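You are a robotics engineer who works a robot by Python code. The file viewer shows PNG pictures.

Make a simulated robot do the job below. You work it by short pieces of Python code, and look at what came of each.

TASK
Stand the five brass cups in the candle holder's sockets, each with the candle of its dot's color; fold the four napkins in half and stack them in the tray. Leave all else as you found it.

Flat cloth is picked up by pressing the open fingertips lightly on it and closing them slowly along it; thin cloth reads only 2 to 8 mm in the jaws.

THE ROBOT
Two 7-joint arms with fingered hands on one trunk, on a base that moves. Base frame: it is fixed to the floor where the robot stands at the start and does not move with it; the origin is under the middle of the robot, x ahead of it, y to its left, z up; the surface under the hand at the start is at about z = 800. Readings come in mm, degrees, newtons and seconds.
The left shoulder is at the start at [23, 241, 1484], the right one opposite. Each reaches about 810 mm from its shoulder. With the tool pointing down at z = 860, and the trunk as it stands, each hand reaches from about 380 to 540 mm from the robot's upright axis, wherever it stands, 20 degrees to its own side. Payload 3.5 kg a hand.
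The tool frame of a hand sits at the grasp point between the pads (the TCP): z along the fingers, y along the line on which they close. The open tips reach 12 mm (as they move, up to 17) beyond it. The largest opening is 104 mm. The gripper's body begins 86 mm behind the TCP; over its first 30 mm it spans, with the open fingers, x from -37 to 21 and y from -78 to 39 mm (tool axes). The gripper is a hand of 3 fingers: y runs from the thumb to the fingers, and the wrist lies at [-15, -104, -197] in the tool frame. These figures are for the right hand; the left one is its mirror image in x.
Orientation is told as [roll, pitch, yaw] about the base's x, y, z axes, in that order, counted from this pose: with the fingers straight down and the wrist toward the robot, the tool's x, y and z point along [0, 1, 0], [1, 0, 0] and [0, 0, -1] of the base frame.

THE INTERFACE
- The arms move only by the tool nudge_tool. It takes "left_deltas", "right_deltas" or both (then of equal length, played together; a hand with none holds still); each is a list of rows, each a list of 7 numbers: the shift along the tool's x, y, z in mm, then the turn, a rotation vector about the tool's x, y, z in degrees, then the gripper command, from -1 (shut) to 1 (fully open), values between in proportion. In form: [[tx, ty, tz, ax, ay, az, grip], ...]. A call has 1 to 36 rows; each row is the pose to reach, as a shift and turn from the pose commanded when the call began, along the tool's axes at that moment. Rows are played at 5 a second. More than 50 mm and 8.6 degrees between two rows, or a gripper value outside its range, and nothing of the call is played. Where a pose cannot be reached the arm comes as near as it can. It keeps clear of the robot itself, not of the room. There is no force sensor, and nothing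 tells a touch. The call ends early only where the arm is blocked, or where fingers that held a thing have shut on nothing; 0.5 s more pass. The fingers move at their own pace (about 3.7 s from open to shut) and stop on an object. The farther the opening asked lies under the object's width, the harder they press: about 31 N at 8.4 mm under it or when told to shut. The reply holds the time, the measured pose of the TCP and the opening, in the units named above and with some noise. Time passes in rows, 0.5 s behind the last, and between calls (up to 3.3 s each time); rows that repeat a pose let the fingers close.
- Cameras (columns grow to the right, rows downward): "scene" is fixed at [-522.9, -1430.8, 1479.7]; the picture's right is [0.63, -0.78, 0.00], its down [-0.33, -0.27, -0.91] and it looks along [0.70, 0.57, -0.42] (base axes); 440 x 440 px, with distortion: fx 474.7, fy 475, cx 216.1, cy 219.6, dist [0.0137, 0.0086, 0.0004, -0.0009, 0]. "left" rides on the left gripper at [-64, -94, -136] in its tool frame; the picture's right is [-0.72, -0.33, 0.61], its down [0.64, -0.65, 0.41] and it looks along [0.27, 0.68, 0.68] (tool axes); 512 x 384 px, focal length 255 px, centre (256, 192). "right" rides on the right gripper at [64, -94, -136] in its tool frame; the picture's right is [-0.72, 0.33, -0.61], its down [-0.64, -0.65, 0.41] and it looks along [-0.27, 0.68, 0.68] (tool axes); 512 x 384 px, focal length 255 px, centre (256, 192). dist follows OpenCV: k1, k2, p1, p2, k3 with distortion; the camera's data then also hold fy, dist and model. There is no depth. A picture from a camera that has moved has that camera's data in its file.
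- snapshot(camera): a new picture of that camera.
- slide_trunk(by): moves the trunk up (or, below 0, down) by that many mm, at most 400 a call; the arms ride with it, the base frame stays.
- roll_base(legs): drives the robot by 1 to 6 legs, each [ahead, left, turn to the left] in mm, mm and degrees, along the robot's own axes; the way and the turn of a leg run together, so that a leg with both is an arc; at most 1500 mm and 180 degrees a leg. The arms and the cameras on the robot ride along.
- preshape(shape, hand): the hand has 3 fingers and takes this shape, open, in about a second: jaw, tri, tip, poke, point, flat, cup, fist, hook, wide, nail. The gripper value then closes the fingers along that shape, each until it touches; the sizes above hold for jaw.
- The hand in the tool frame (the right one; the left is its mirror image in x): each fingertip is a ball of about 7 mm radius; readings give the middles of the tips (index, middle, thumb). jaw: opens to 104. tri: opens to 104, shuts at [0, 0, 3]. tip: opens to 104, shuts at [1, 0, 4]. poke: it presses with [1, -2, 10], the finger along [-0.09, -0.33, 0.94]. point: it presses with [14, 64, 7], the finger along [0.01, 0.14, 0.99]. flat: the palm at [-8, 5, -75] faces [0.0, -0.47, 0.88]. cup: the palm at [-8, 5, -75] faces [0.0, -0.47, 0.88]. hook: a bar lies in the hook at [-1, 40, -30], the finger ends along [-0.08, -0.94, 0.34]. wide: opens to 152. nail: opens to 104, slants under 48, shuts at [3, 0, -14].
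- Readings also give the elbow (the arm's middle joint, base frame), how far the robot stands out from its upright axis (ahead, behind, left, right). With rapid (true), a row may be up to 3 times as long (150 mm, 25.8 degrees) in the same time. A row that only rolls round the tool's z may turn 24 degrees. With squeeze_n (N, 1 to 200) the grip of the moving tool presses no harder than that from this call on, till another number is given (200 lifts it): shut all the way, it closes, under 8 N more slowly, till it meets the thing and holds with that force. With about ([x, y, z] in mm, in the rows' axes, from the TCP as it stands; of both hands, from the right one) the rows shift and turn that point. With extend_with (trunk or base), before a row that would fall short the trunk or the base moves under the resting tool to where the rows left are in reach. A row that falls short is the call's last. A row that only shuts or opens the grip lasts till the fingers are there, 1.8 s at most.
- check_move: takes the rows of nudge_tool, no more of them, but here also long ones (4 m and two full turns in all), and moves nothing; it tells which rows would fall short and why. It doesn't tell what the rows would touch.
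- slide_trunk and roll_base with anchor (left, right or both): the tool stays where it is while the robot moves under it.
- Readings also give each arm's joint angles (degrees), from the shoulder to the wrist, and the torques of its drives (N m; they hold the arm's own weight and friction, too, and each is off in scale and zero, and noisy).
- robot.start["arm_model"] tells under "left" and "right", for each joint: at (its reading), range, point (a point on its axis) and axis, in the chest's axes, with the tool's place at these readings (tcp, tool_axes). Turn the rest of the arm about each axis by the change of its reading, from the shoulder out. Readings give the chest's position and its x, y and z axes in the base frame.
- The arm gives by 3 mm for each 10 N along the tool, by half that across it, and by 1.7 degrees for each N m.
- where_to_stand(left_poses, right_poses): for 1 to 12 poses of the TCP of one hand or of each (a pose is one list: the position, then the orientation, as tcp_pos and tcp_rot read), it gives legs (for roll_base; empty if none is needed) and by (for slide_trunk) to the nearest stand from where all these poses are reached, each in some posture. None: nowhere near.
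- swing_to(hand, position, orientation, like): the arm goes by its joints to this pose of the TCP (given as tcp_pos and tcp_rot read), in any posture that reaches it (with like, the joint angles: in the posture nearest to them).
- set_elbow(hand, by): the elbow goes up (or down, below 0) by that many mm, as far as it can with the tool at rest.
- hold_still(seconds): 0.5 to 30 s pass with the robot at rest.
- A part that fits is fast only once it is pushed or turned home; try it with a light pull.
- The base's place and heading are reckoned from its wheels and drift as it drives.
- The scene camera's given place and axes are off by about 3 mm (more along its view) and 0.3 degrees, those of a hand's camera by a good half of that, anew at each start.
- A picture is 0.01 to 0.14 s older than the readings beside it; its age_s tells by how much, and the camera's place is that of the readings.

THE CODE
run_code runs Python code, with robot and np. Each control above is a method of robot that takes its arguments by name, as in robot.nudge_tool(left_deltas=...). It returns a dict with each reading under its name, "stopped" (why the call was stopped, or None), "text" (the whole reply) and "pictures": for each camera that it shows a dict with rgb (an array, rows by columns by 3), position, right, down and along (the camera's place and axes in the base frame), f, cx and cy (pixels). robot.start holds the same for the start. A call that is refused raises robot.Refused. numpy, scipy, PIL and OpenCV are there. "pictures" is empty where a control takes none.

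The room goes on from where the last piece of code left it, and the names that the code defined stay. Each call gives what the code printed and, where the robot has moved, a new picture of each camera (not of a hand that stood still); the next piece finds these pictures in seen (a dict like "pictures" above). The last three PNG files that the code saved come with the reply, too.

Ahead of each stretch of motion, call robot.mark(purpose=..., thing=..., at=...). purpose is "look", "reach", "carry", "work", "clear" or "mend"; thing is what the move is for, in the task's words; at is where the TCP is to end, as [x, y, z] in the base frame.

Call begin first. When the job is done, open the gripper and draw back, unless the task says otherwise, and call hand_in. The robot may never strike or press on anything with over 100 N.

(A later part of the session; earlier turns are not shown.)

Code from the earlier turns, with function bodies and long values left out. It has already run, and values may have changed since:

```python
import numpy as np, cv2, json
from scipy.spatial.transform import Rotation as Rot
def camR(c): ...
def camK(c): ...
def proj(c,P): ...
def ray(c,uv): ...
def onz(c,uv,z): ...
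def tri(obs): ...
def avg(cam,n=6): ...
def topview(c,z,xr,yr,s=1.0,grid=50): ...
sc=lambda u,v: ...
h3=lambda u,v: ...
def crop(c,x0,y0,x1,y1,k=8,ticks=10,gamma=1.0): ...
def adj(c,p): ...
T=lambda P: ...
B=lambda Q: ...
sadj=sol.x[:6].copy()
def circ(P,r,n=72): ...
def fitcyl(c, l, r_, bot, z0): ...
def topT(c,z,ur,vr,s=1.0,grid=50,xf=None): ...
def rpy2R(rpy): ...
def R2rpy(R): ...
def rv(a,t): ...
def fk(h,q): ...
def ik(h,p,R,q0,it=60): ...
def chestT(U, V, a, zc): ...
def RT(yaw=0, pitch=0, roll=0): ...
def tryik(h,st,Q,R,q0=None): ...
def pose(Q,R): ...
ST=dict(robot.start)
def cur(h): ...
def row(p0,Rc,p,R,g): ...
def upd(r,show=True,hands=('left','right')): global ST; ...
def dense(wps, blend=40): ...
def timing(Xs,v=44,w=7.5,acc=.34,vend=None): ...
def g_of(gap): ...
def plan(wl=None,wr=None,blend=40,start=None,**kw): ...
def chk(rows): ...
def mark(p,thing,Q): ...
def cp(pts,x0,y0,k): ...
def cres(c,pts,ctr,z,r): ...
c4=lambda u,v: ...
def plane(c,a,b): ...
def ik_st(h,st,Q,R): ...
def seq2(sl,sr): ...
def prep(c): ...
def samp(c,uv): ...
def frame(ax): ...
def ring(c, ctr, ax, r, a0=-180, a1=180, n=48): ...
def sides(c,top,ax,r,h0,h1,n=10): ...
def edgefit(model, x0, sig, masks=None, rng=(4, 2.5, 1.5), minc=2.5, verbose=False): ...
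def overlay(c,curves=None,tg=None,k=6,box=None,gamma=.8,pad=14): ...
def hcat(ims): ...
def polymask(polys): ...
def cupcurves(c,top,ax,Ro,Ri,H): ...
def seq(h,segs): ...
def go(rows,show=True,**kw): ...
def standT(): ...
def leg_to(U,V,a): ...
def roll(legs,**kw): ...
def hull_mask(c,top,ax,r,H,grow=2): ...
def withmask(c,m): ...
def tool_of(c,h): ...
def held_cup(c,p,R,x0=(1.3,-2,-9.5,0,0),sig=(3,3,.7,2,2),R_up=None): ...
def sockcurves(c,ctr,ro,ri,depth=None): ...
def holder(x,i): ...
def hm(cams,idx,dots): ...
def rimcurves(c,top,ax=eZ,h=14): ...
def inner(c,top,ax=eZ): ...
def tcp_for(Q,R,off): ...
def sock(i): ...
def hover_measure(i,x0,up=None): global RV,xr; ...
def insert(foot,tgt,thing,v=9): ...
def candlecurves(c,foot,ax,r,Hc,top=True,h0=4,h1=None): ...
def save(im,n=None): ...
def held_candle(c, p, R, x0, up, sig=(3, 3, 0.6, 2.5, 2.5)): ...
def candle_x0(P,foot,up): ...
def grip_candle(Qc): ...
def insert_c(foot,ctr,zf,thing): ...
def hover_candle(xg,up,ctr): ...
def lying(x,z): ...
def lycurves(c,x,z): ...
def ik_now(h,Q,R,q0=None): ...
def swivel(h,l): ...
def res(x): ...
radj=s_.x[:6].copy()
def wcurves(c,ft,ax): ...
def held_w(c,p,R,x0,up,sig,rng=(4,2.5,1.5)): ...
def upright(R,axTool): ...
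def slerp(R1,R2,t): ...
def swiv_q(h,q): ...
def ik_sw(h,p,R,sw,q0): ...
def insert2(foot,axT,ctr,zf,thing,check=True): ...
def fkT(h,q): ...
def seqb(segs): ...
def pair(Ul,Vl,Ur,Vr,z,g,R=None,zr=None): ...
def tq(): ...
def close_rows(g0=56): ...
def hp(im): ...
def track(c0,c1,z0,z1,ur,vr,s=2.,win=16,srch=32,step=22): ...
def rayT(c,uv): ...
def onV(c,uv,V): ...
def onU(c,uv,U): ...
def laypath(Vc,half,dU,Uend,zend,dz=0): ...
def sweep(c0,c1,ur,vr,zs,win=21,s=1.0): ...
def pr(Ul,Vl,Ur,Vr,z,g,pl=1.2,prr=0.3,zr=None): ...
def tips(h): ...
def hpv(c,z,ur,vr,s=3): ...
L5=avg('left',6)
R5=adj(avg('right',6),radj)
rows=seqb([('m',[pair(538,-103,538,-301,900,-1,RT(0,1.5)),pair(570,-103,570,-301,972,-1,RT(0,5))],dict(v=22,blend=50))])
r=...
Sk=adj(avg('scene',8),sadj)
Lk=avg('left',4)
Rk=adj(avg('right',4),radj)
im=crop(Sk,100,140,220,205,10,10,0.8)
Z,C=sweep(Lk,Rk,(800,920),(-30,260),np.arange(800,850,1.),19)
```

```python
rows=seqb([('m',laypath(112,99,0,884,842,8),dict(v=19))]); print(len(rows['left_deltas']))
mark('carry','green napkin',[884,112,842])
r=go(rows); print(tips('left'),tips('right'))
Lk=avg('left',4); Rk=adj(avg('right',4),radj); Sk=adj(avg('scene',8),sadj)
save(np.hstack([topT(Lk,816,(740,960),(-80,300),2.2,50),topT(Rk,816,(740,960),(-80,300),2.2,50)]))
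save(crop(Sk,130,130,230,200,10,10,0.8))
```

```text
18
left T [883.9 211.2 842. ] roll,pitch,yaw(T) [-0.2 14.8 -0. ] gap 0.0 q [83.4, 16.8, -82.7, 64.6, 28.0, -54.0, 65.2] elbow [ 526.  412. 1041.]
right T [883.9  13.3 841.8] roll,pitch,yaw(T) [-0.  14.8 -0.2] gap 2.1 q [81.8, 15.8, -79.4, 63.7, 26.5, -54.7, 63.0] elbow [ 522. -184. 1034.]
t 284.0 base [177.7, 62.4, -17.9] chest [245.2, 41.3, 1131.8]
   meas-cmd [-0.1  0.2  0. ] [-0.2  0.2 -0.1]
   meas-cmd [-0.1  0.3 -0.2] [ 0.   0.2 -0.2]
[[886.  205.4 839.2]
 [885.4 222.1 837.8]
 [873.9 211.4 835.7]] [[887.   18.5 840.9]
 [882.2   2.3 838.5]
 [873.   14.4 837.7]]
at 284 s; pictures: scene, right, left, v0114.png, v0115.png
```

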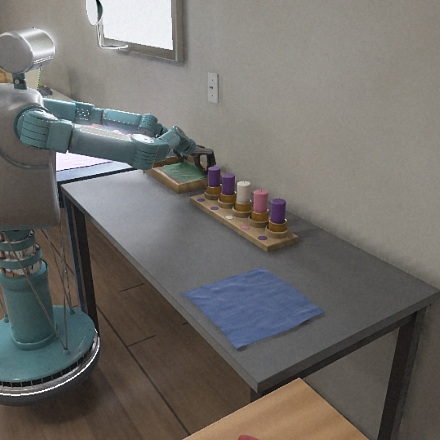

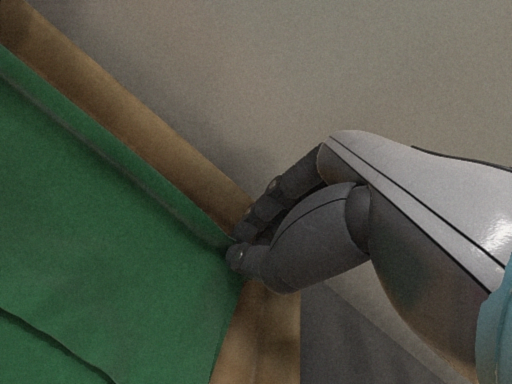

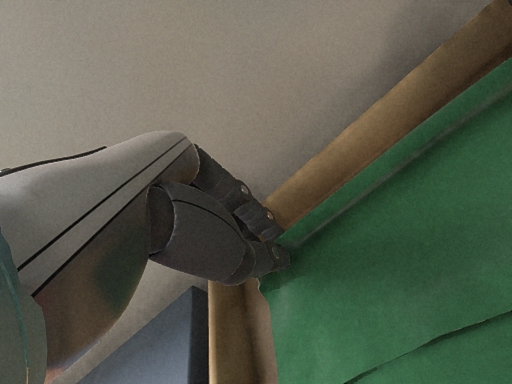

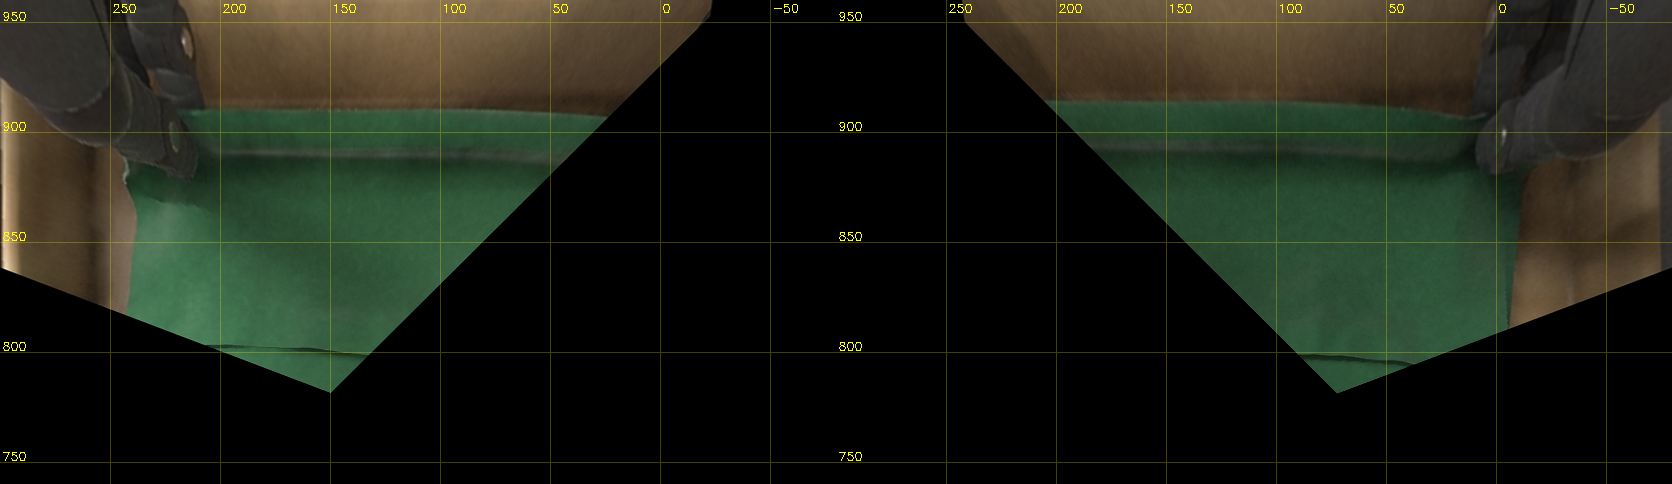

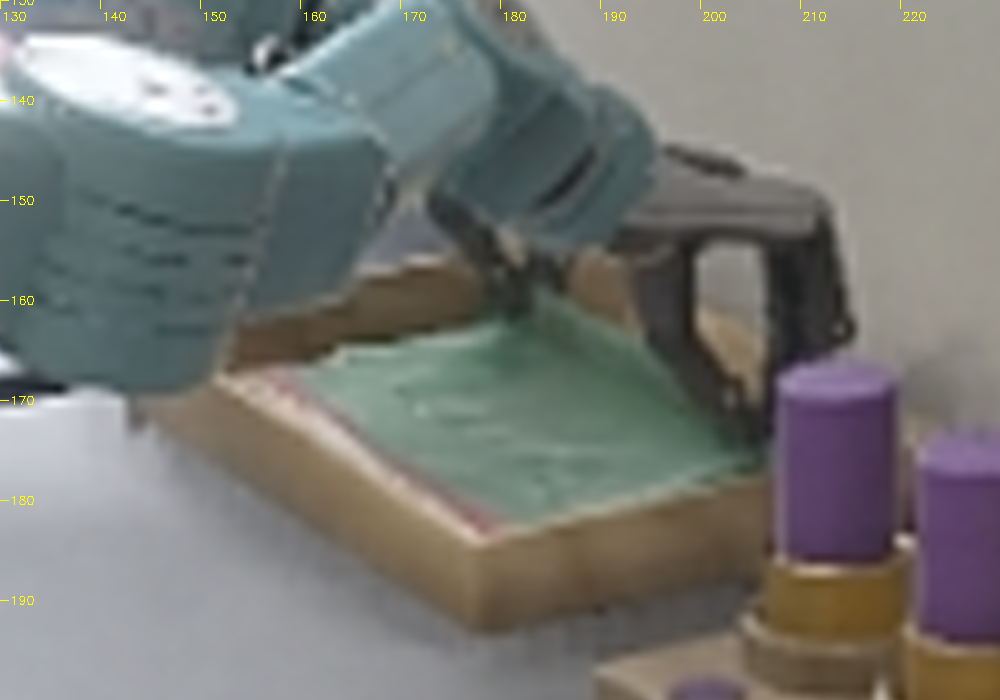

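```python
mark('clear','green napkin',[700,110,960])
g1=g_of(28)
rows=seqb([('g',g1),
           ('m',[pair(885,211,885,13,874,g1,RT(0,14)),pair(848,210,848,12,935,g_of(38),RT(0,11)),pair(700,207,700,12,962,g_of(52),RT(0,4))],dict(v=36,blend=30))])
r=go(rows)
Lk=avg('left',6); Rk=adj(avg('right',6),radj); Sk=adj(avg('scene',8),sadj)
save(np.hstack([topT(Lk,815,(700,950),(-80,300),2.2,25),topT(Rk,815,(700,950),(-80,300),2.2,25)]))
save(crop(Sk,130,130,230,200,10,10,0.8))
```

```text
left T [700.3 207.4 962.1] roll,pitch,yaw(T) [0.1 4.3 0.1] gap 51.1 q [93.8, 31.9, -77.0, 113.9, 47.1, -92.6, 76.4] elbow [ 512.  489. 1100.]
right T [700.1  11.6 962.2] roll,pitch,yaw(T) [ 0.   4.  -0.1] gap 51.4 q [91.1, 32.1, -73.7, 113.9, 46.1, -93.7, 73.8] elbow [ 506. -265. 1089.]
t 287.5 base [177.7, 62.4, -17.9] chest [245.1, 41.4, 1132.3]
   meas-cmd [0.3 0.4 0.1] [ 0.1 -0.3  0.1]
   meas-cmd [ 0.1 -0.4  0.2] [-0.  -0.  -0.1]
at 287 s; pictures: scene, right, left, v0116.png, v0117.png
```

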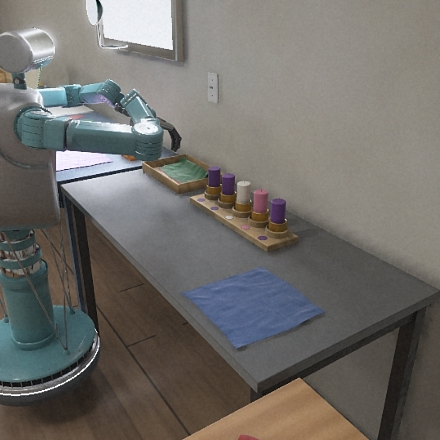

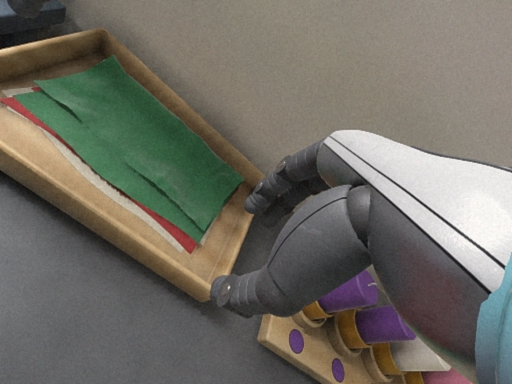

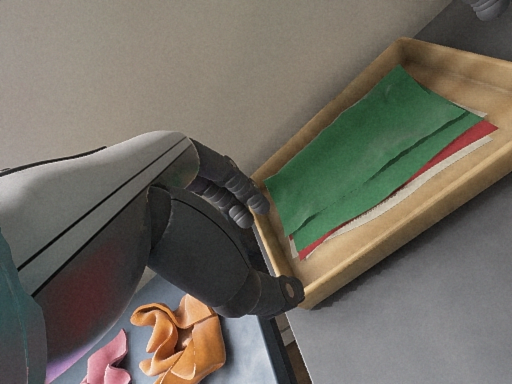

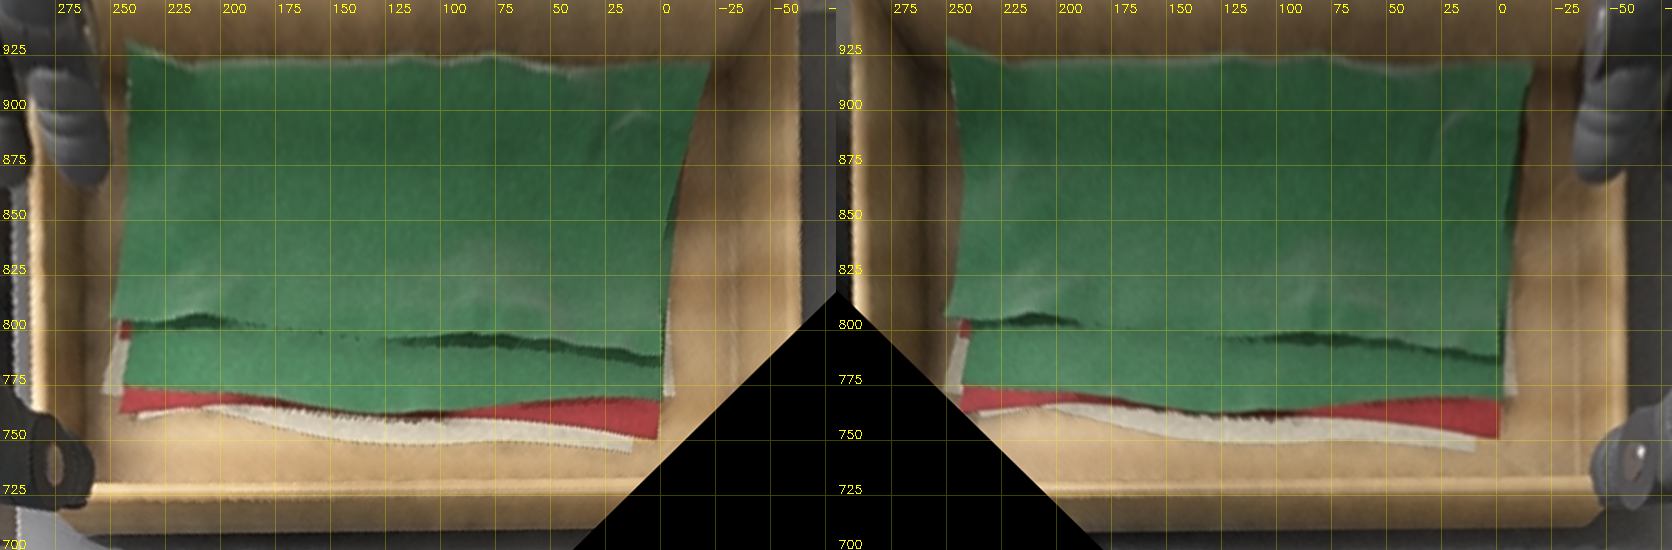

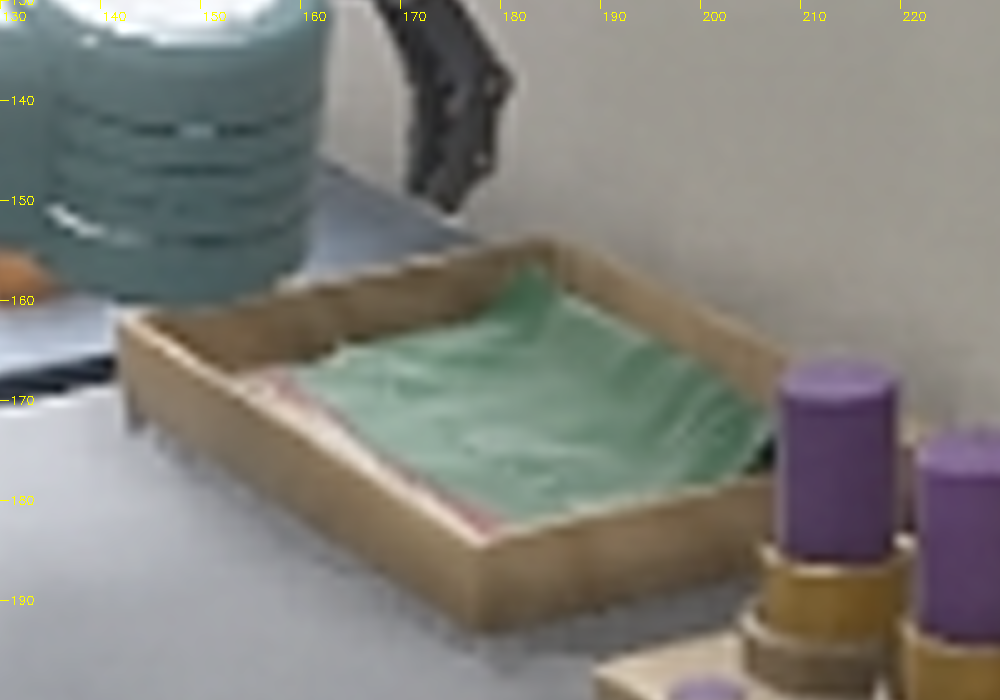

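```python
save(topT(Sk,804,(370,720),(-960,-580),2.6,25))
def ik_at(h,stand,Q,R,sw,q0):
    # IK as if the robot stood at `stand`
    u,v,a=standT(); U,V,A=stand
    Rz=Rot.from_euler('z',a-A,degrees=True).as_matrix()
    Q2=Rz@(np.array(Q,float)-[U,V,0])+[u,v,0]
    return ik_sw(h,B(Q2),Rz@R,sw,q0)
for st in[(80,-610,0),(80,-610,-10)]:
    print(st)
    for h,V in(('left',-668),('right',-863)):
        q0=np.array(ST[h+'_joint angles'])
        for U,dv,z,p in[(540,0,892,0),(520,0,809,0),(535,0,850,0),(550,50,920,2)]:
            print(h,U,z,*[str(ik_at(h,st,[U,V+dv,z],RT(0,p),sw,q0)[0].round().astype(int)) for sw in(50,65,78)])
print(np.round(swivel('left',ST),1),np.round(swivel('right',ST),1))
save(topT(Sk,760,(-100,700),(-1400,-800),1.2,100))
```

```text
(80, -610, 0)
left 540 892 [  67   -1  -68  107   19 -114   74] [  78    3  -77  107   32 -109   87] [  88    4  -86  107   41 -103   96]
left 520 809 [  59    2  -76  106   12 -106   79] [  71    4  -86  106   23 -102   91] [ 81   4 -95 106  32 -97 101]
left 535 850 [  63    1  -71  106   15 -110   76] [  74    4  -82  106   27 -105   88] [ 84   4 -90 106  37 -99  98]
left 550 920 [  68    6  -62  116   21 -117   71] [  79   11  -73  116   33 -111   83] [  90   13  -82  116   42 -104   93]
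right 540 892 [  35   46  -20  136   36 -100   44] [ 45  58 -35 136  42 -91  55] [ 63  66 -57 136  45 -83  65]
right 520 809 [ 17  44 -19 135  23 -87  41] [ 26  56 -33 135  26 -81  54] [ 42  65 -53 135  28 -76  66]
right 535 850 [ 26  45 -20 135  29 -94  42] [ 36  57 -34 135  34 -86  55] [ 53  65 -55 135  37 -79  65]
right 550 920 [  49   41  -33  136   34 -107   52] [ 62  51 -49 136  41 -98  64] [ 78  57 -68 136  46 -90  73]
(80, -610, -10)
left 540 892 [  64   10  -64  118   19 -121   79] [  76   14  -74  118   32 -115   92] [  87   16  -85  118   42 -108  102]
left 520 809 [  56   13  -72  116   11 -112   83] [  68   15  -84  116   23 -108   97] [  79   15  -94  116   32 -103  107]
left 535 850 [  60   11  -67  117   15 -116   80] [  72   15  -79  117   27 -111   94] [  83   16  -89  117   37 -105  104]
left 550 920 [  64   17  -57  126   21 -124   75] [  76   22  -69  126   34 -117   89] [  88   25  -81  126   44 -110   99]
right 540 892 [ 51  37 -38 127  35 -98  43] [ 63  46 -54 127  42 -89  54] [ 79  51 -72 127  46 -81  63]
right 520 809 [ 36  39 -39 126  24 -86  42] [ 49  47 -56 126  28 -80  55] [ 65  52 -75 126  31 -74  65]
right 535 850 [ 44  38 -39 126  30 -92  42] [ 57  47 -55 126  35 -84  54] [ 72  51 -74 126  39 -77  64]
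right 550 920 [  59   30  -46  126   33 -103   50] [ 72  38 -60 126  41 -95  61] [ 85  42 -75 126  46 -87  70]
[  79.5  365.   226.8 1099.9 1151.3] [  76.7  364.8  226.8 1089.  1151.6]
at 287 s; pictures: v0118.png, v0119.png
```

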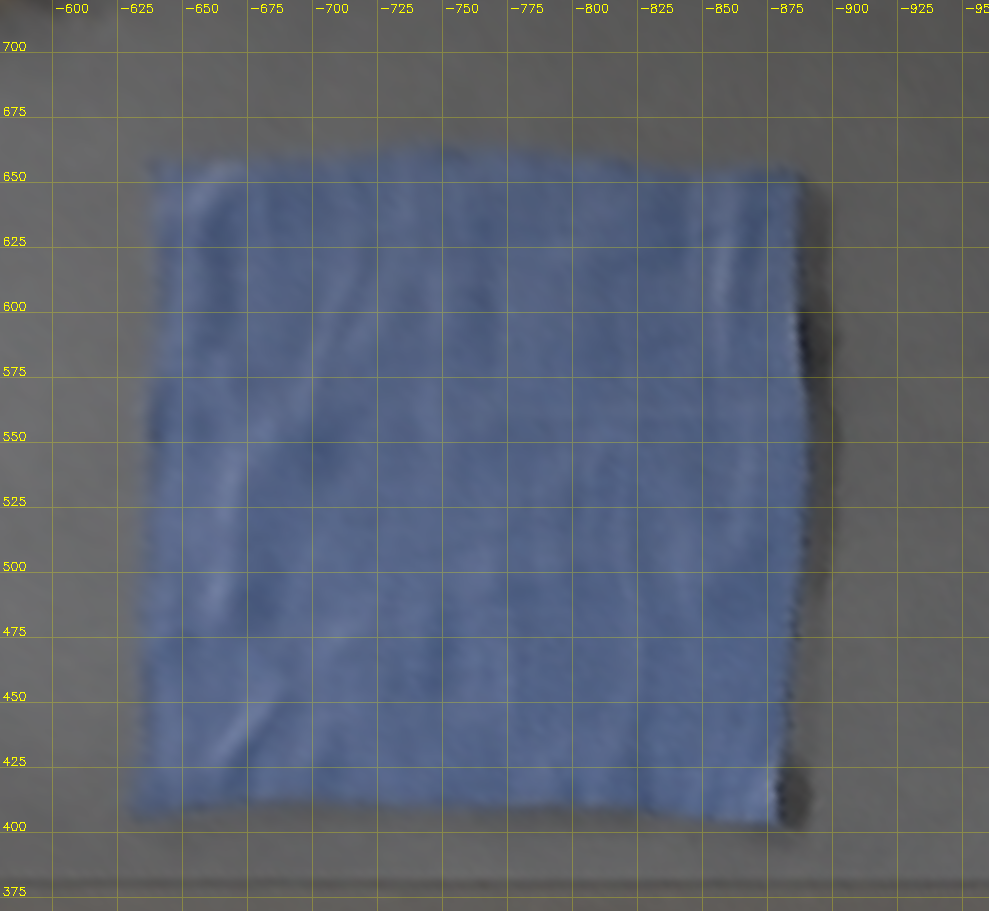

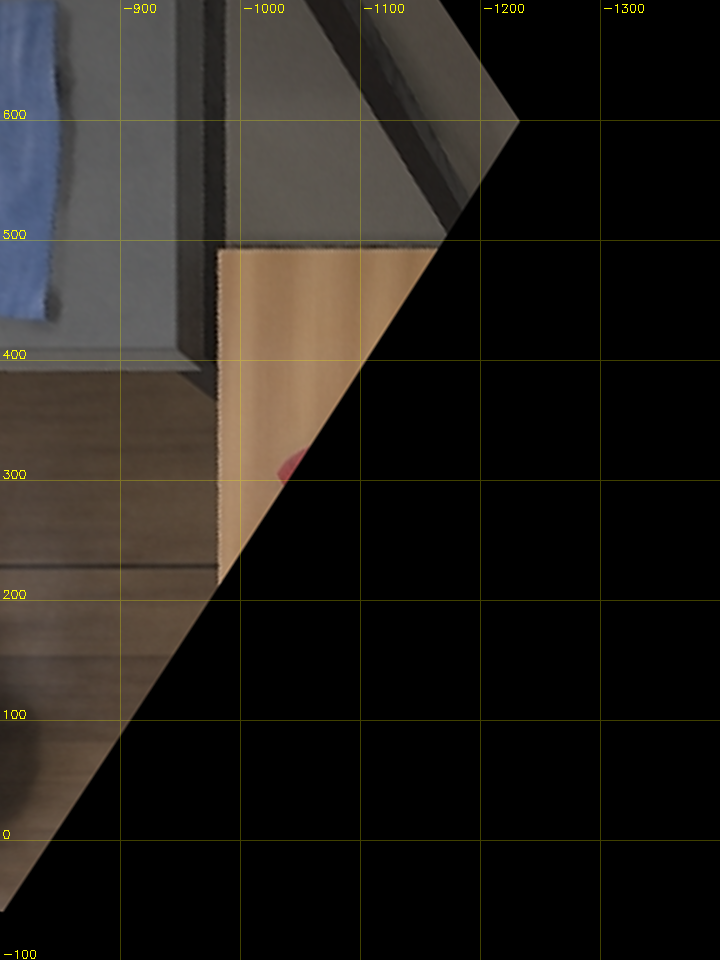

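```python
print(proj(Sk,B([[380,-1100,930],[300,-1100,930],[250,-1000,1000]])).round())
mark('reach','blue napkin',[538,-765,892])
r=roll([leg_to(80,-610,0)])
g=g_of(52)
rows=seqb([('m',[pair(572,-630,572,-825,925,g,RT(0,2)),pair(538,-668,538,-863,892,g,RT(0,0.4))],dict(v=40))])
c=chk(rows)
if 'every row' in c['text']:
    r=go(rows)
Lk=avg('left',5); Rk=adj(avg('right',5),radj)
save(np.hstack([topT(Lk,804,(440,700),(-925,-605),2.6,25),topT(Rk,804,(440,700),(-925,-605),2.6,25)]))
```

```text
[[304. 369.]
 [266. 389.]
 [204. 329.]]
left T [ 635.7 -494.5  962.1] roll,pitch,yaw(T) [0.1 4.2 1.1] gap 51.2 q [93.8, 31.9, -77.0, 113.9, 47.1, -92.6, 76.4] elbow [ 442. -217. 1100.]
right T [ 639.2 -689.7  962.2] roll,pitch,yaw(T) [-0.  4.  1.] gap 51.4 q [91.1, 32.0, -73.7, 113.9, 46.1, -93.7, 73.8] elbow [ 450. -970. 1089.]
t 291.7 base [-98.9, -596.3, -17.0] chest [-29.5, -617.0, 1132.3]
stand [  86.  -598.3    0.6] stands out [610.0, 240.0, 440.0, 440.0]
{'left_deltas': 9, 'right_deltas': 9}
every row is in reach
left fingertips at the last pose, as now bent (base frame): [[340.0, -815.0, 888.0], [346.0, -799.0, 888.0], [278.0, -789.0, 889.0]]
right fingertips at the last pose, as now bent (base frame): [[285.0, -989.0, 888.0], [280.0, -1006.0, 888.0], [219.0, -975.0, 889.0]]
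left T [ 538.1 -668.1  891.7] roll,pitch,yaw(T) [ 0.   0.6 -0.1] gap 51.2 q [86.9, 0.7, -85.7, 106.2, 39.6, -104.3, 95.8] elbow [ 468. -377. 1056.]
right T [ 538.1 -863.1  892.3] roll,pitch,yaw(T) [ 0.   0.5 -0. ] gap 51.4 q [74.8, 73.9, -71.1, 139.2, 45.8, -75.9, 68.9] elbow [  288. -1118.  1088.]
t 293.9 base [-99.0, -596.5, -17.0] chest [-29.6, -617.0, 1132.5]
   meas-cmd [ 0.1 -0.1 -0.3] [-0.  -0.2 -0.1]
   meas-cmd [ 0.1 -0.1  0.3] [ 0.  -0.1  0. ]
at 294 s; pictures: scene, right, left, v0120.png
```

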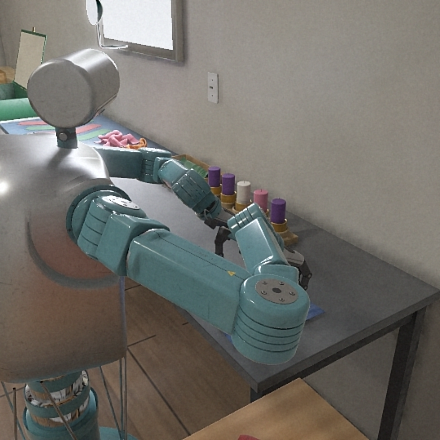

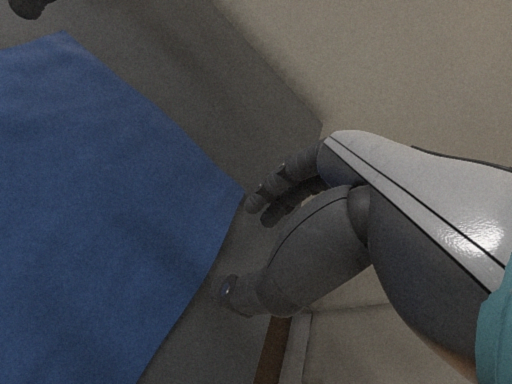

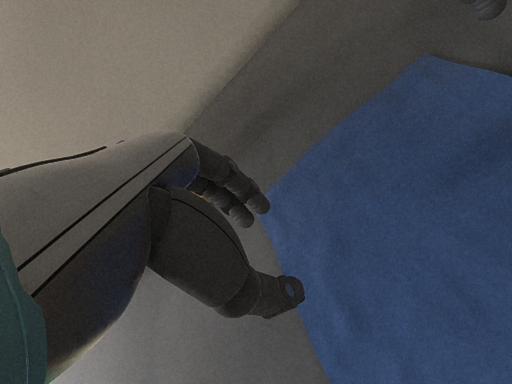

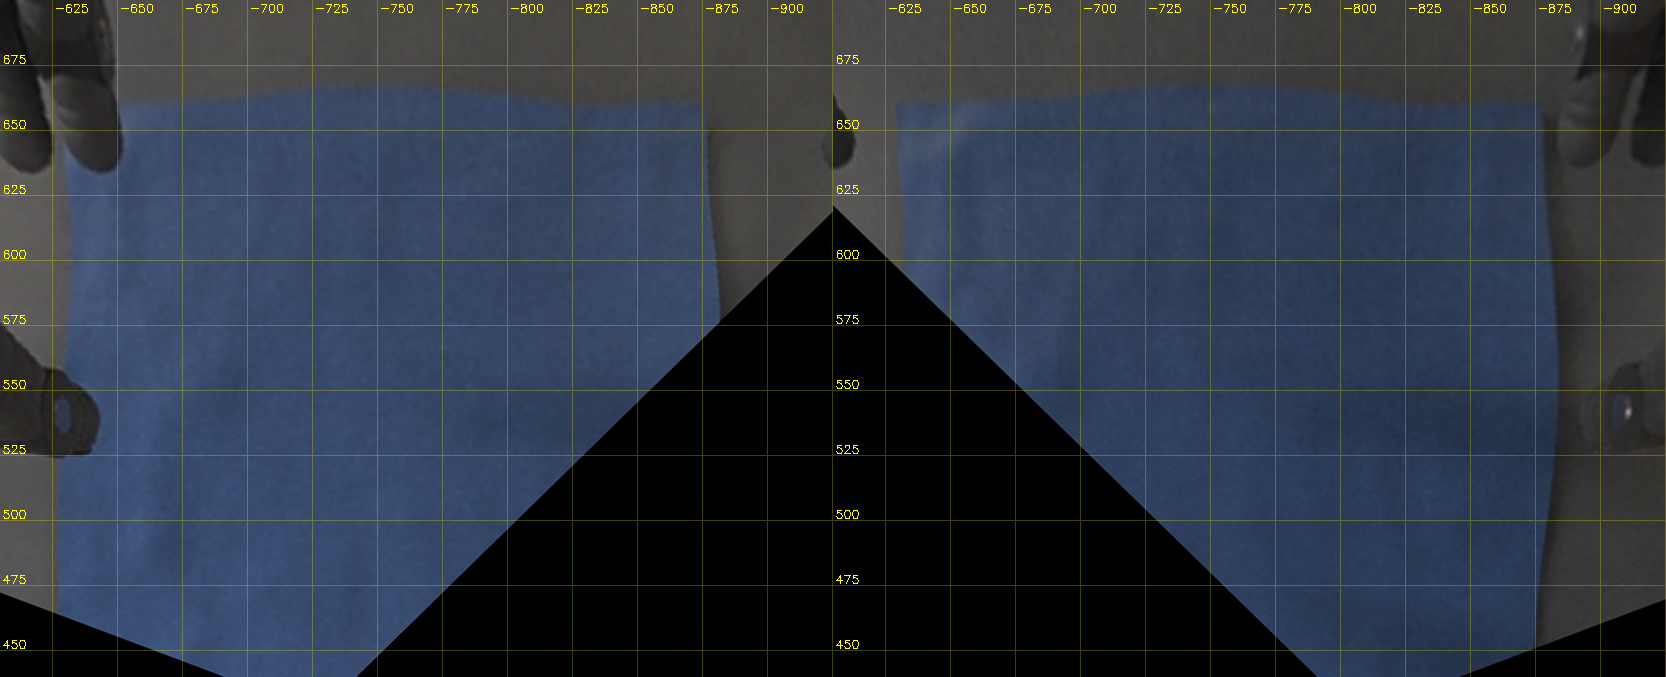

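```python
g=g_of(52)
mark('reach','blue napkin',[527,-753,809.4])
rows=seqb([('m',[pr(527,-656,527,-850,845,g,0.3,0.3),pr(527,-656,527,-850,809.4,g,0.3,0.3)],dict(v=30,vend=.15,blend=25))])
r=go(rows); print(tips('left'),tips('right'))
L3=avg('left',6); R3=adj(avg('right',6),radj)
zs=[T(cur(h)[0])[2] for h in('left','right')]
if not r['stopped'] and all(810.7<z<813.5 for z in zs):
    mark('work','blue napkin',[540,-753,809.4])
    rows=seqb([('m',[pr(540,-656,540,-850,809.4,-1,0.3,0.3)],dict(v=1.3,acc=1)),('w',3)])
    for k in rows:
        for x in rows[k]: x[6]=-1.0
    print(len(rows['left_deltas']))
    r=go(rows,squeeze_n=7); print(tips('left'),tips('right'))
L4=avg('left',6); R4=adj(avg('right',6),radj)
save(np.hstack([crop(L4,150,150,450,384,2.8,20,.55),crop(R4,62,150,362,384,2.8,20,.55)]))
gm=lambda im:(255*(im/255.)**.6).astype(np.uint8)
save(gm(np.vstack([np.hstack([topT(a,804,(430,690),(-915,-595),2.4,25),topT(b,804,(430,690),(-915,-595),2.4,25)]) for a,b in((L3,R3),(L4,R4))])))
```

```text
left T [ 527.3 -655.8  811.8] roll,pitch,yaw(T) [ 0.   0.6 -0.1] gap 51.7 q [80.0, 3.4, -94.7, 106.0, 31.1, -97.8, 99.9] elbow [ 456. -363. 1017.]
right T [ 526.6 -850.   811.8] roll,pitch,yaw(T) [-0.1  0.5 -0. ] gap 51.7 q [66.1, 70.0, -80.8, 136.3, 27.8, -70.6, 76.9] elbow [  294. -1109.  1058.]
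t 295.9 base [-99.0, -596.5, -17.0] chest [-30.1, -616.6, 1132.7]
   meas-cmd [0.3 0.2 2.4] [-0.  -0.3 -0.1]
   meas-cmd [-0.4  0.   2.4] [-0.1 -0.2 -0. ]
[[ 560.4 -662.1  809. ]
 [ 561.3 -645.3  808.7]
 [ 493.8 -654.3  808.8]] [[ 559.6 -843.4  808. ]
 [ 559.1 -860.9  808. ]
 [ 492.7 -849.6  808.6]]
14
left T [ 538.3 -656.8  811.6] roll,pitch,yaw(T) [ 0.   0.2 -0.1] gap 8.1 q [80.2, 3.5, -94.0, 103.6, 31.8, -96.0, 98.0] elbow [ 457. -363. 1019.]
right T [ 538.2 -849.4  812. ] roll,pitch,yaw(T) [0.  0.1 0.1] gap 0.9 q [67.0, 68.6, -80.1, 133.7, 29.8, -69.9, 75.2] elbow [  300. -1106.  1056.]
t 301.1 base [-99.0, -596.5, -17.0] chest [-30.6, -616.5, 1132.6]
   meas-cmd [-1.7 -0.8  2.2] [ 0.   0.1 -0.1]
   meas-cmd [-1.8  0.6  2.6] [-0.   0.2  0.1]
[[ 534.4 -662.7  810. ]
 [ 549.7 -645.7  808. ]
 [ 521.2 -657.3  808. ]] [[ 535.3 -843.4  809.4]
 [ 541.5 -861.   808.8]
 [ 522.  -849.1  808.6]]
at 301 s; pictures: scene, right, left, v0121.png, v0122.png
```

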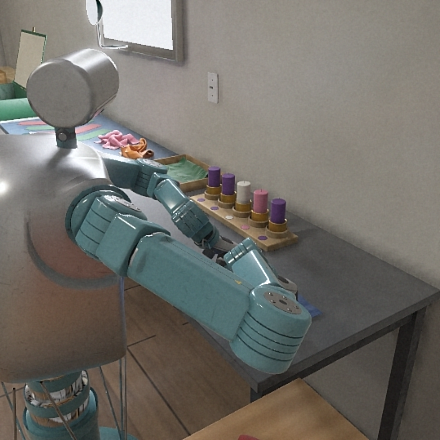

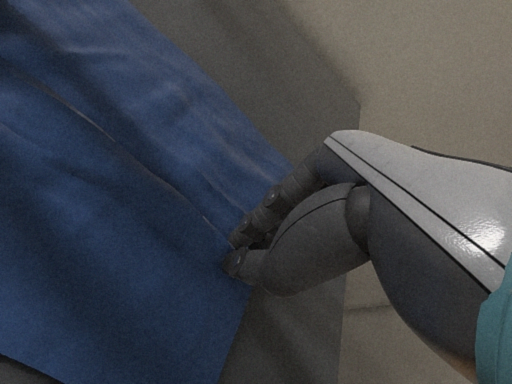

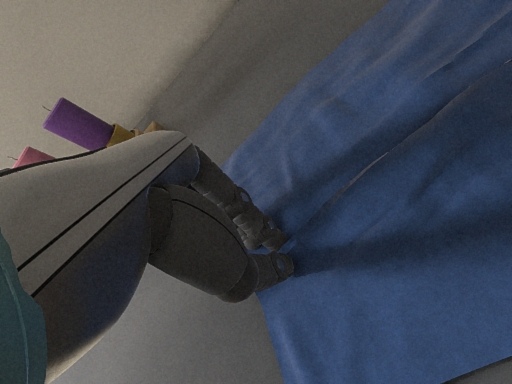

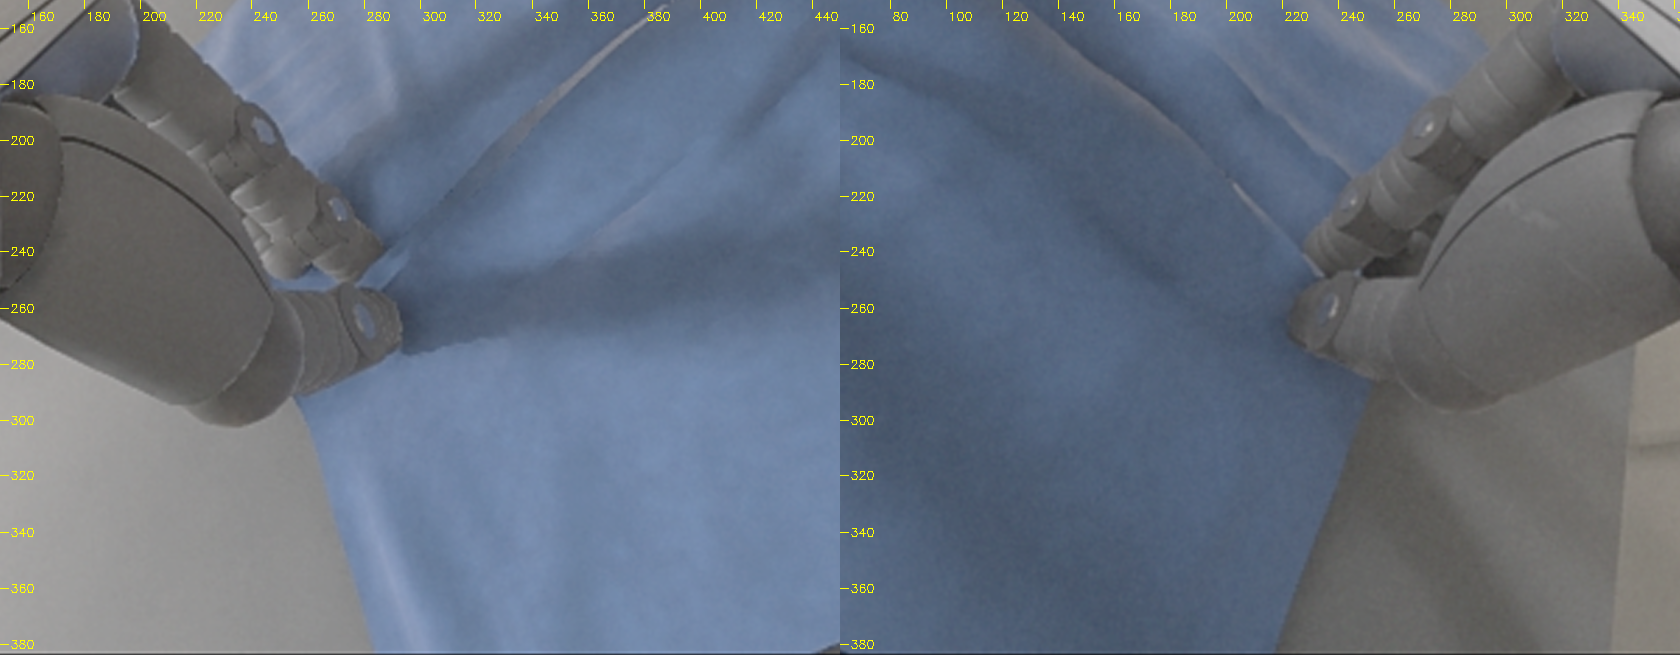

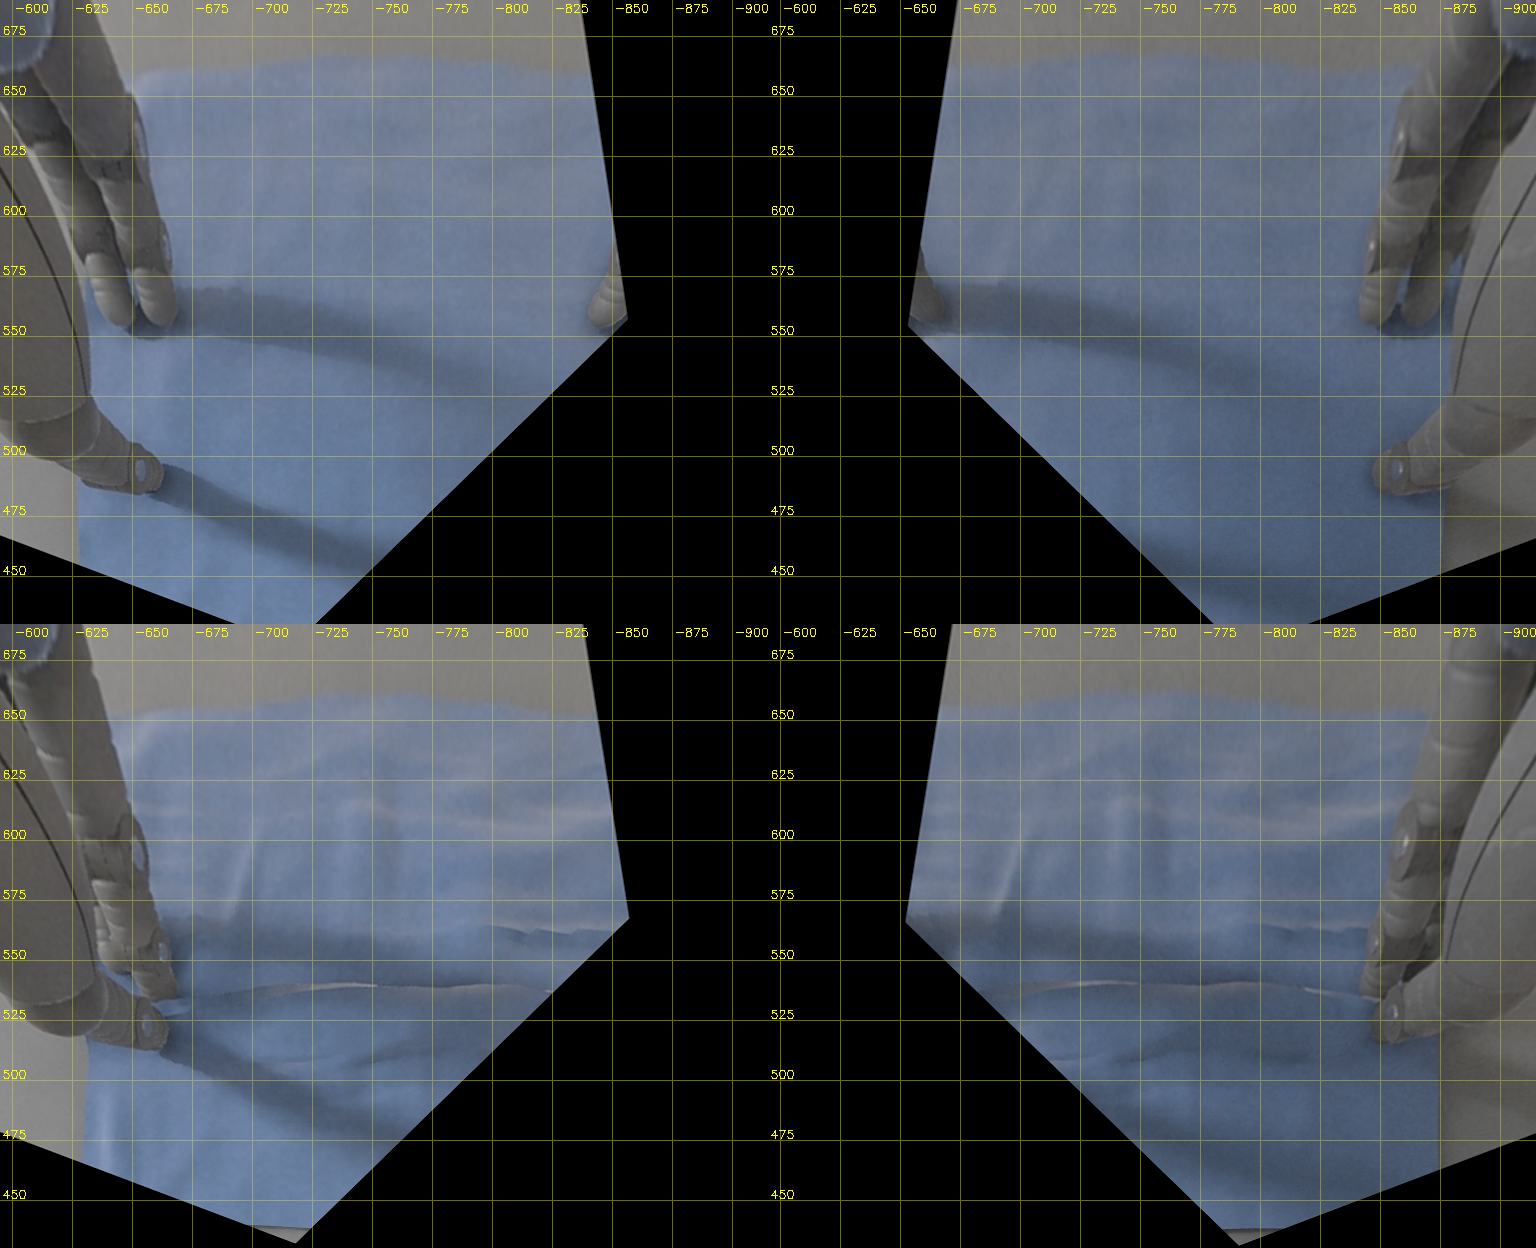

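```python
mark('carry','blue napkin',[540,-753,850])
rows=seqb([('m',[pr(540,-656,540,-850,850,-1,0.3,0.3)],dict(v=12,acc=.25))])
r=go(rows); print(tips('left'),tips('right'))
L5=avg('left',6); R5=adj(avg('right',6),radj)
save(np.hstack([crop(L5,112,60,512,384,2.1,20,.55),crop(R5,0,60,400,384,2.1,20,.55)]))
save(gm(np.hstack([topT(L5,804,(420,690),(-905,-605),2.7,25),topT(R5,804,(420,690),(-905,-605),2.7,25)])))
```

```text
left T [ 539.9 -656.   850.2] roll,pitch,yaw(T) [ 0.1  0.3 -0. ] gap 6.2 q [84.0, 3.4, -90.4, 106.4, 36.1, -99.9, 97.2] elbow [ 464. -363. 1039.]
right T [ 539.7 -850.3  850. ] roll,pitch,yaw(T) [-0.   0.2 -0. ] gap 0.3 q [71.1, 70.1, -76.5, 136.9, 37.0, -73.9, 72.9] elbow [  300. -1110.  1069.]
t 303.0 base [-99.0, -596.5, -17.0] chest [-29.4, -617.1, 1132.0]
   meas-cmd [-0.1 -0.   0.2] [0.1 0.  0. ]
   meas-cmd [-0.3 -0.3  0. ] [0.  0.1 0. ]
[[ 536.1 -661.9  848.6]
 [ 549.6 -645.1  847.4]
 [ 523.9 -655.9  846.6]] [[ 537.8 -844.8  847.2]
 [ 541.8 -861.4  847.1]
 [ 527.  -849.8  848.3]]
at 303 s; pictures: scene, right, left, v0123.png, v0124.png
```

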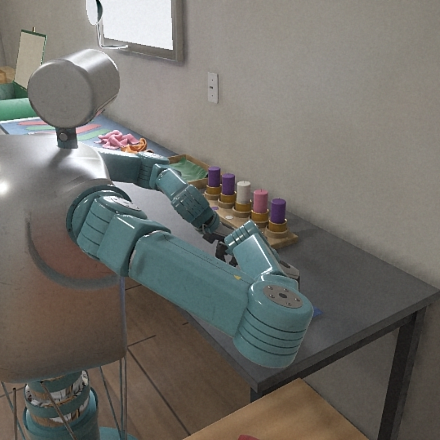

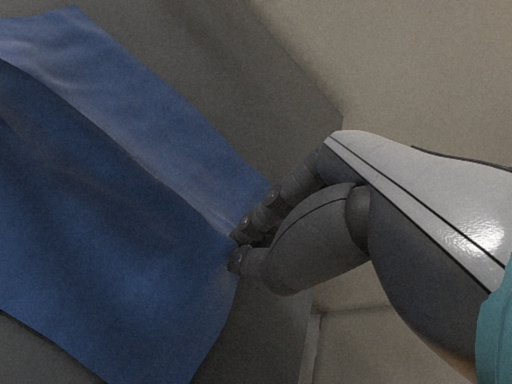

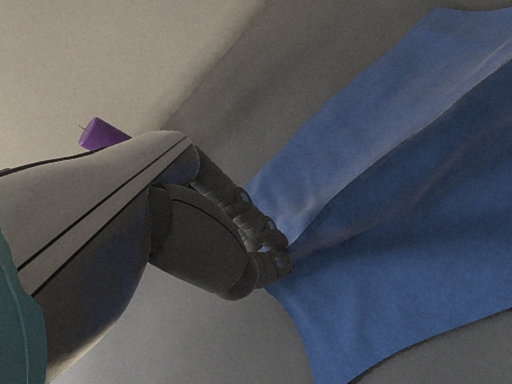

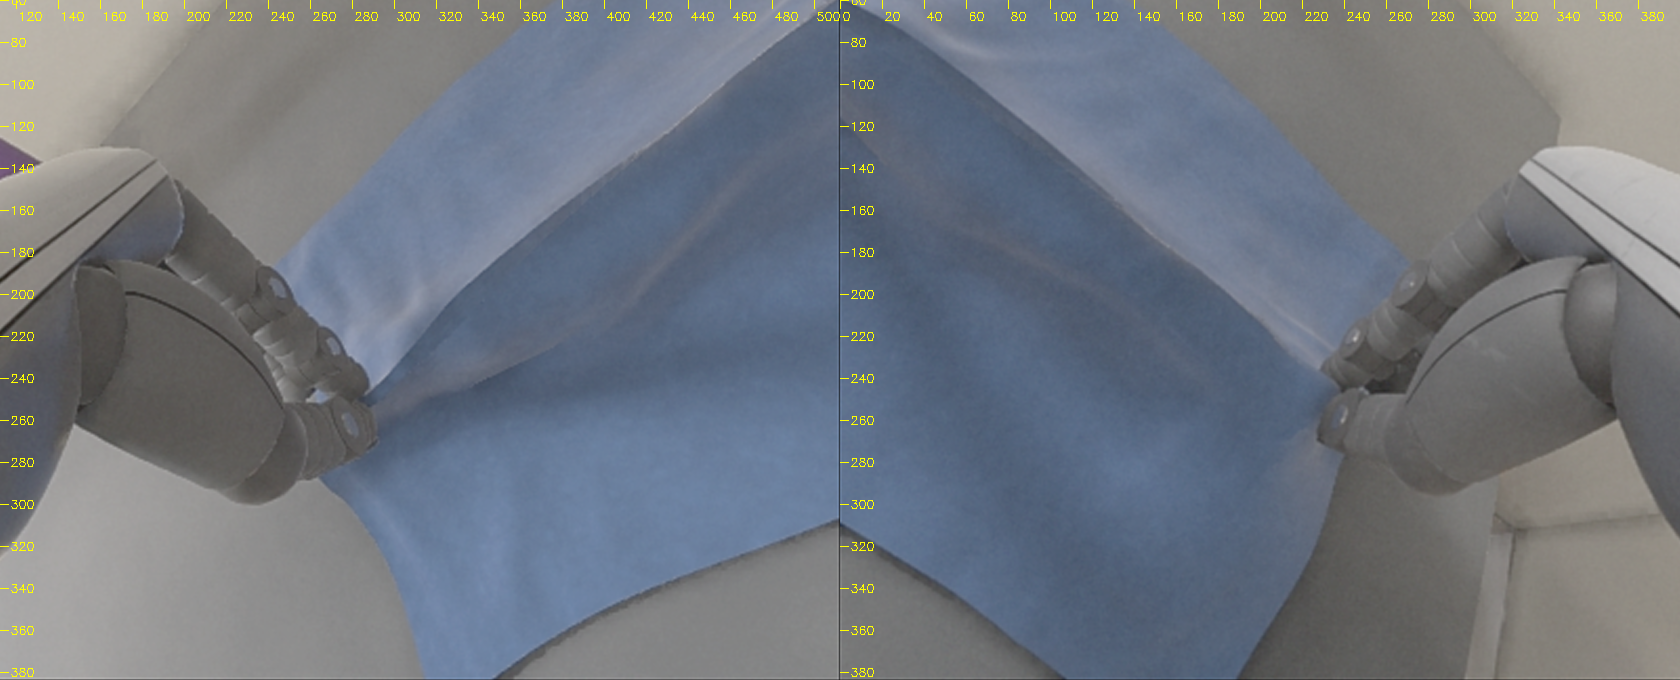

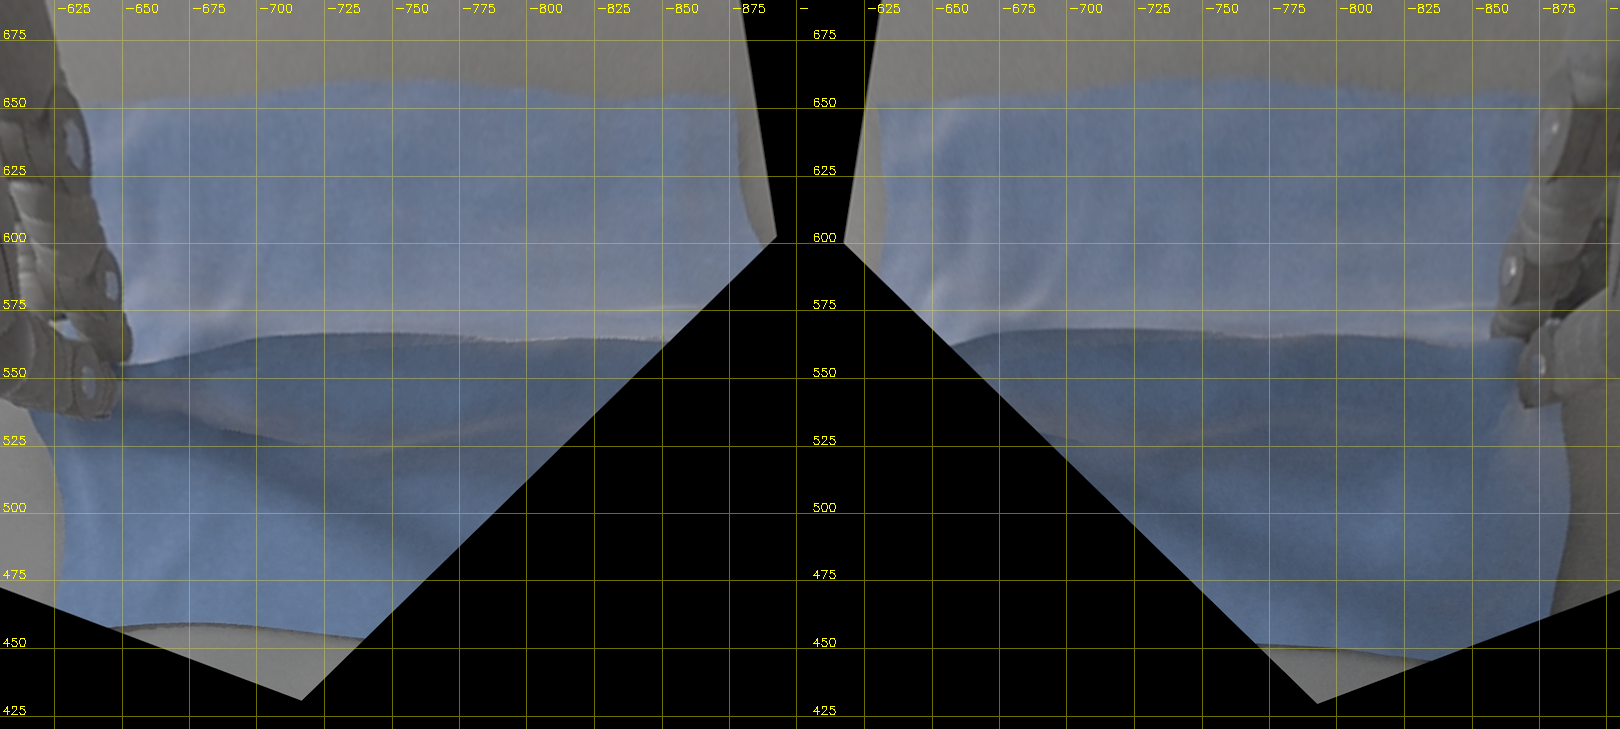

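```python
mark('carry','blue napkin',[640,113,975])
rows=seqb([('m',[pair(548,-650,546,-845,915,-1,RT(0,2)),pair(566,-600,563,-796,970,-1,RT(0,4.5)),pair(576,-503,575,-699,975,-1,RT(0,5))],dict(v=26,blend=50))])
c=chk(rows)
if 'every row' in c['text']:
    r=go(rows)
    if not r['stopped']:
        r=roll([leg_to(152,121,0)])
robot.snapshot(camera='scene')
Sk=adj(avg('scene',8),sadj); Lk=avg('left',4); Rk=adj(avg('right',4),radj)
save(np.hstack([crop(Lk,112,60,512,384,2.1,20,.7),crop(Rk,0,60,400,384,2.1,20,.7)]))
im=crop(Sk,100,140,220,205,10,10,0.8); save(im)
save(np.hstack([topT(Lk,815,(700,960),(-80,300),2.2,25),topT(Rk,815,(700,960),(-80,300),2.2,25)]))
print(tips('left'),tips('right'))
```

```text
{'left_deltas': 12, 'right_deltas': 12}
every row is in reach
left fingertips at the last pose, as now bent (base frame): [[391.0, -658.0, 973.0], [410.0, -646.0, 973.0], [382.0, -649.0, 971.0]]
right fingertips at the last pose, as now bent (base frame): [[337.0, -834.0, 972.0], [336.0, -851.0, 972.0], [325.0, -836.0, 972.0]]
left T [ 575.7 -503.5  975.2] roll,pitch,yaw(T) [ 0.2  5.  -0.2] gap 5.6 q [101.2, 33.3, -82.7, 126.9, 52.1, -96.4, 88.1] elbow [ 440. -211. 1132.]
right T [ 575.  -698.7  975. ] roll,pitch,yaw(T) [-0.2  4.7 -0. ] gap 0.3 q [92.0, 35.0, -72.7, 129.0, 48.8, -103.1, 83.2] elbow [ 445. -985. 1095.]
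t 305.7 base [-99.0, -596.5, -17.0] chest [-29.4, -617.0, 1132.3]
   meas-cmd [-0.3 -0.5  0.2] [ 0.2 -0.  -0.2]
   meas-cmd [-0.   0.3  0. ] [-0.2  0.3 -0. ]
left T [643.8 210.1 975. ] roll,pitch,yaw(T) [ 0.2  5.  -0.7] gap 4.5 q [101.2, 33.3, -82.7, 126.9, 52.1, -96.5, 88.1] elbow [ 511.  504. 1132.]
right T [641.2  14.7 975. ] roll,pitch,yaw(T) [ 0.2  4.9 -0.6] gap 0.3 q [91.8, 35.3, -72.6, 129.3, 48.4, -102.8, 83.4] elbow [ 507. -271. 1094.]
t 310.2 base [184.1, 68.8, -17.4] chest [251.5, 46.8, 1132.3]
stand [154.7 121.2   0.2] stands out [540.0, 240.0, 440.0, 460.0]
[[641.1 204.2 972.1]
 [652.9 220.4 973.4]
 [628.4 210.  970.3]] [[639.6  20.2 972.1]
 [643.4   3.5 972.3]
 [628.7  15.3 972.2]]
at 311 s; pictures: scene, right, left, v0125.png, v0126.png, v0127.png
```

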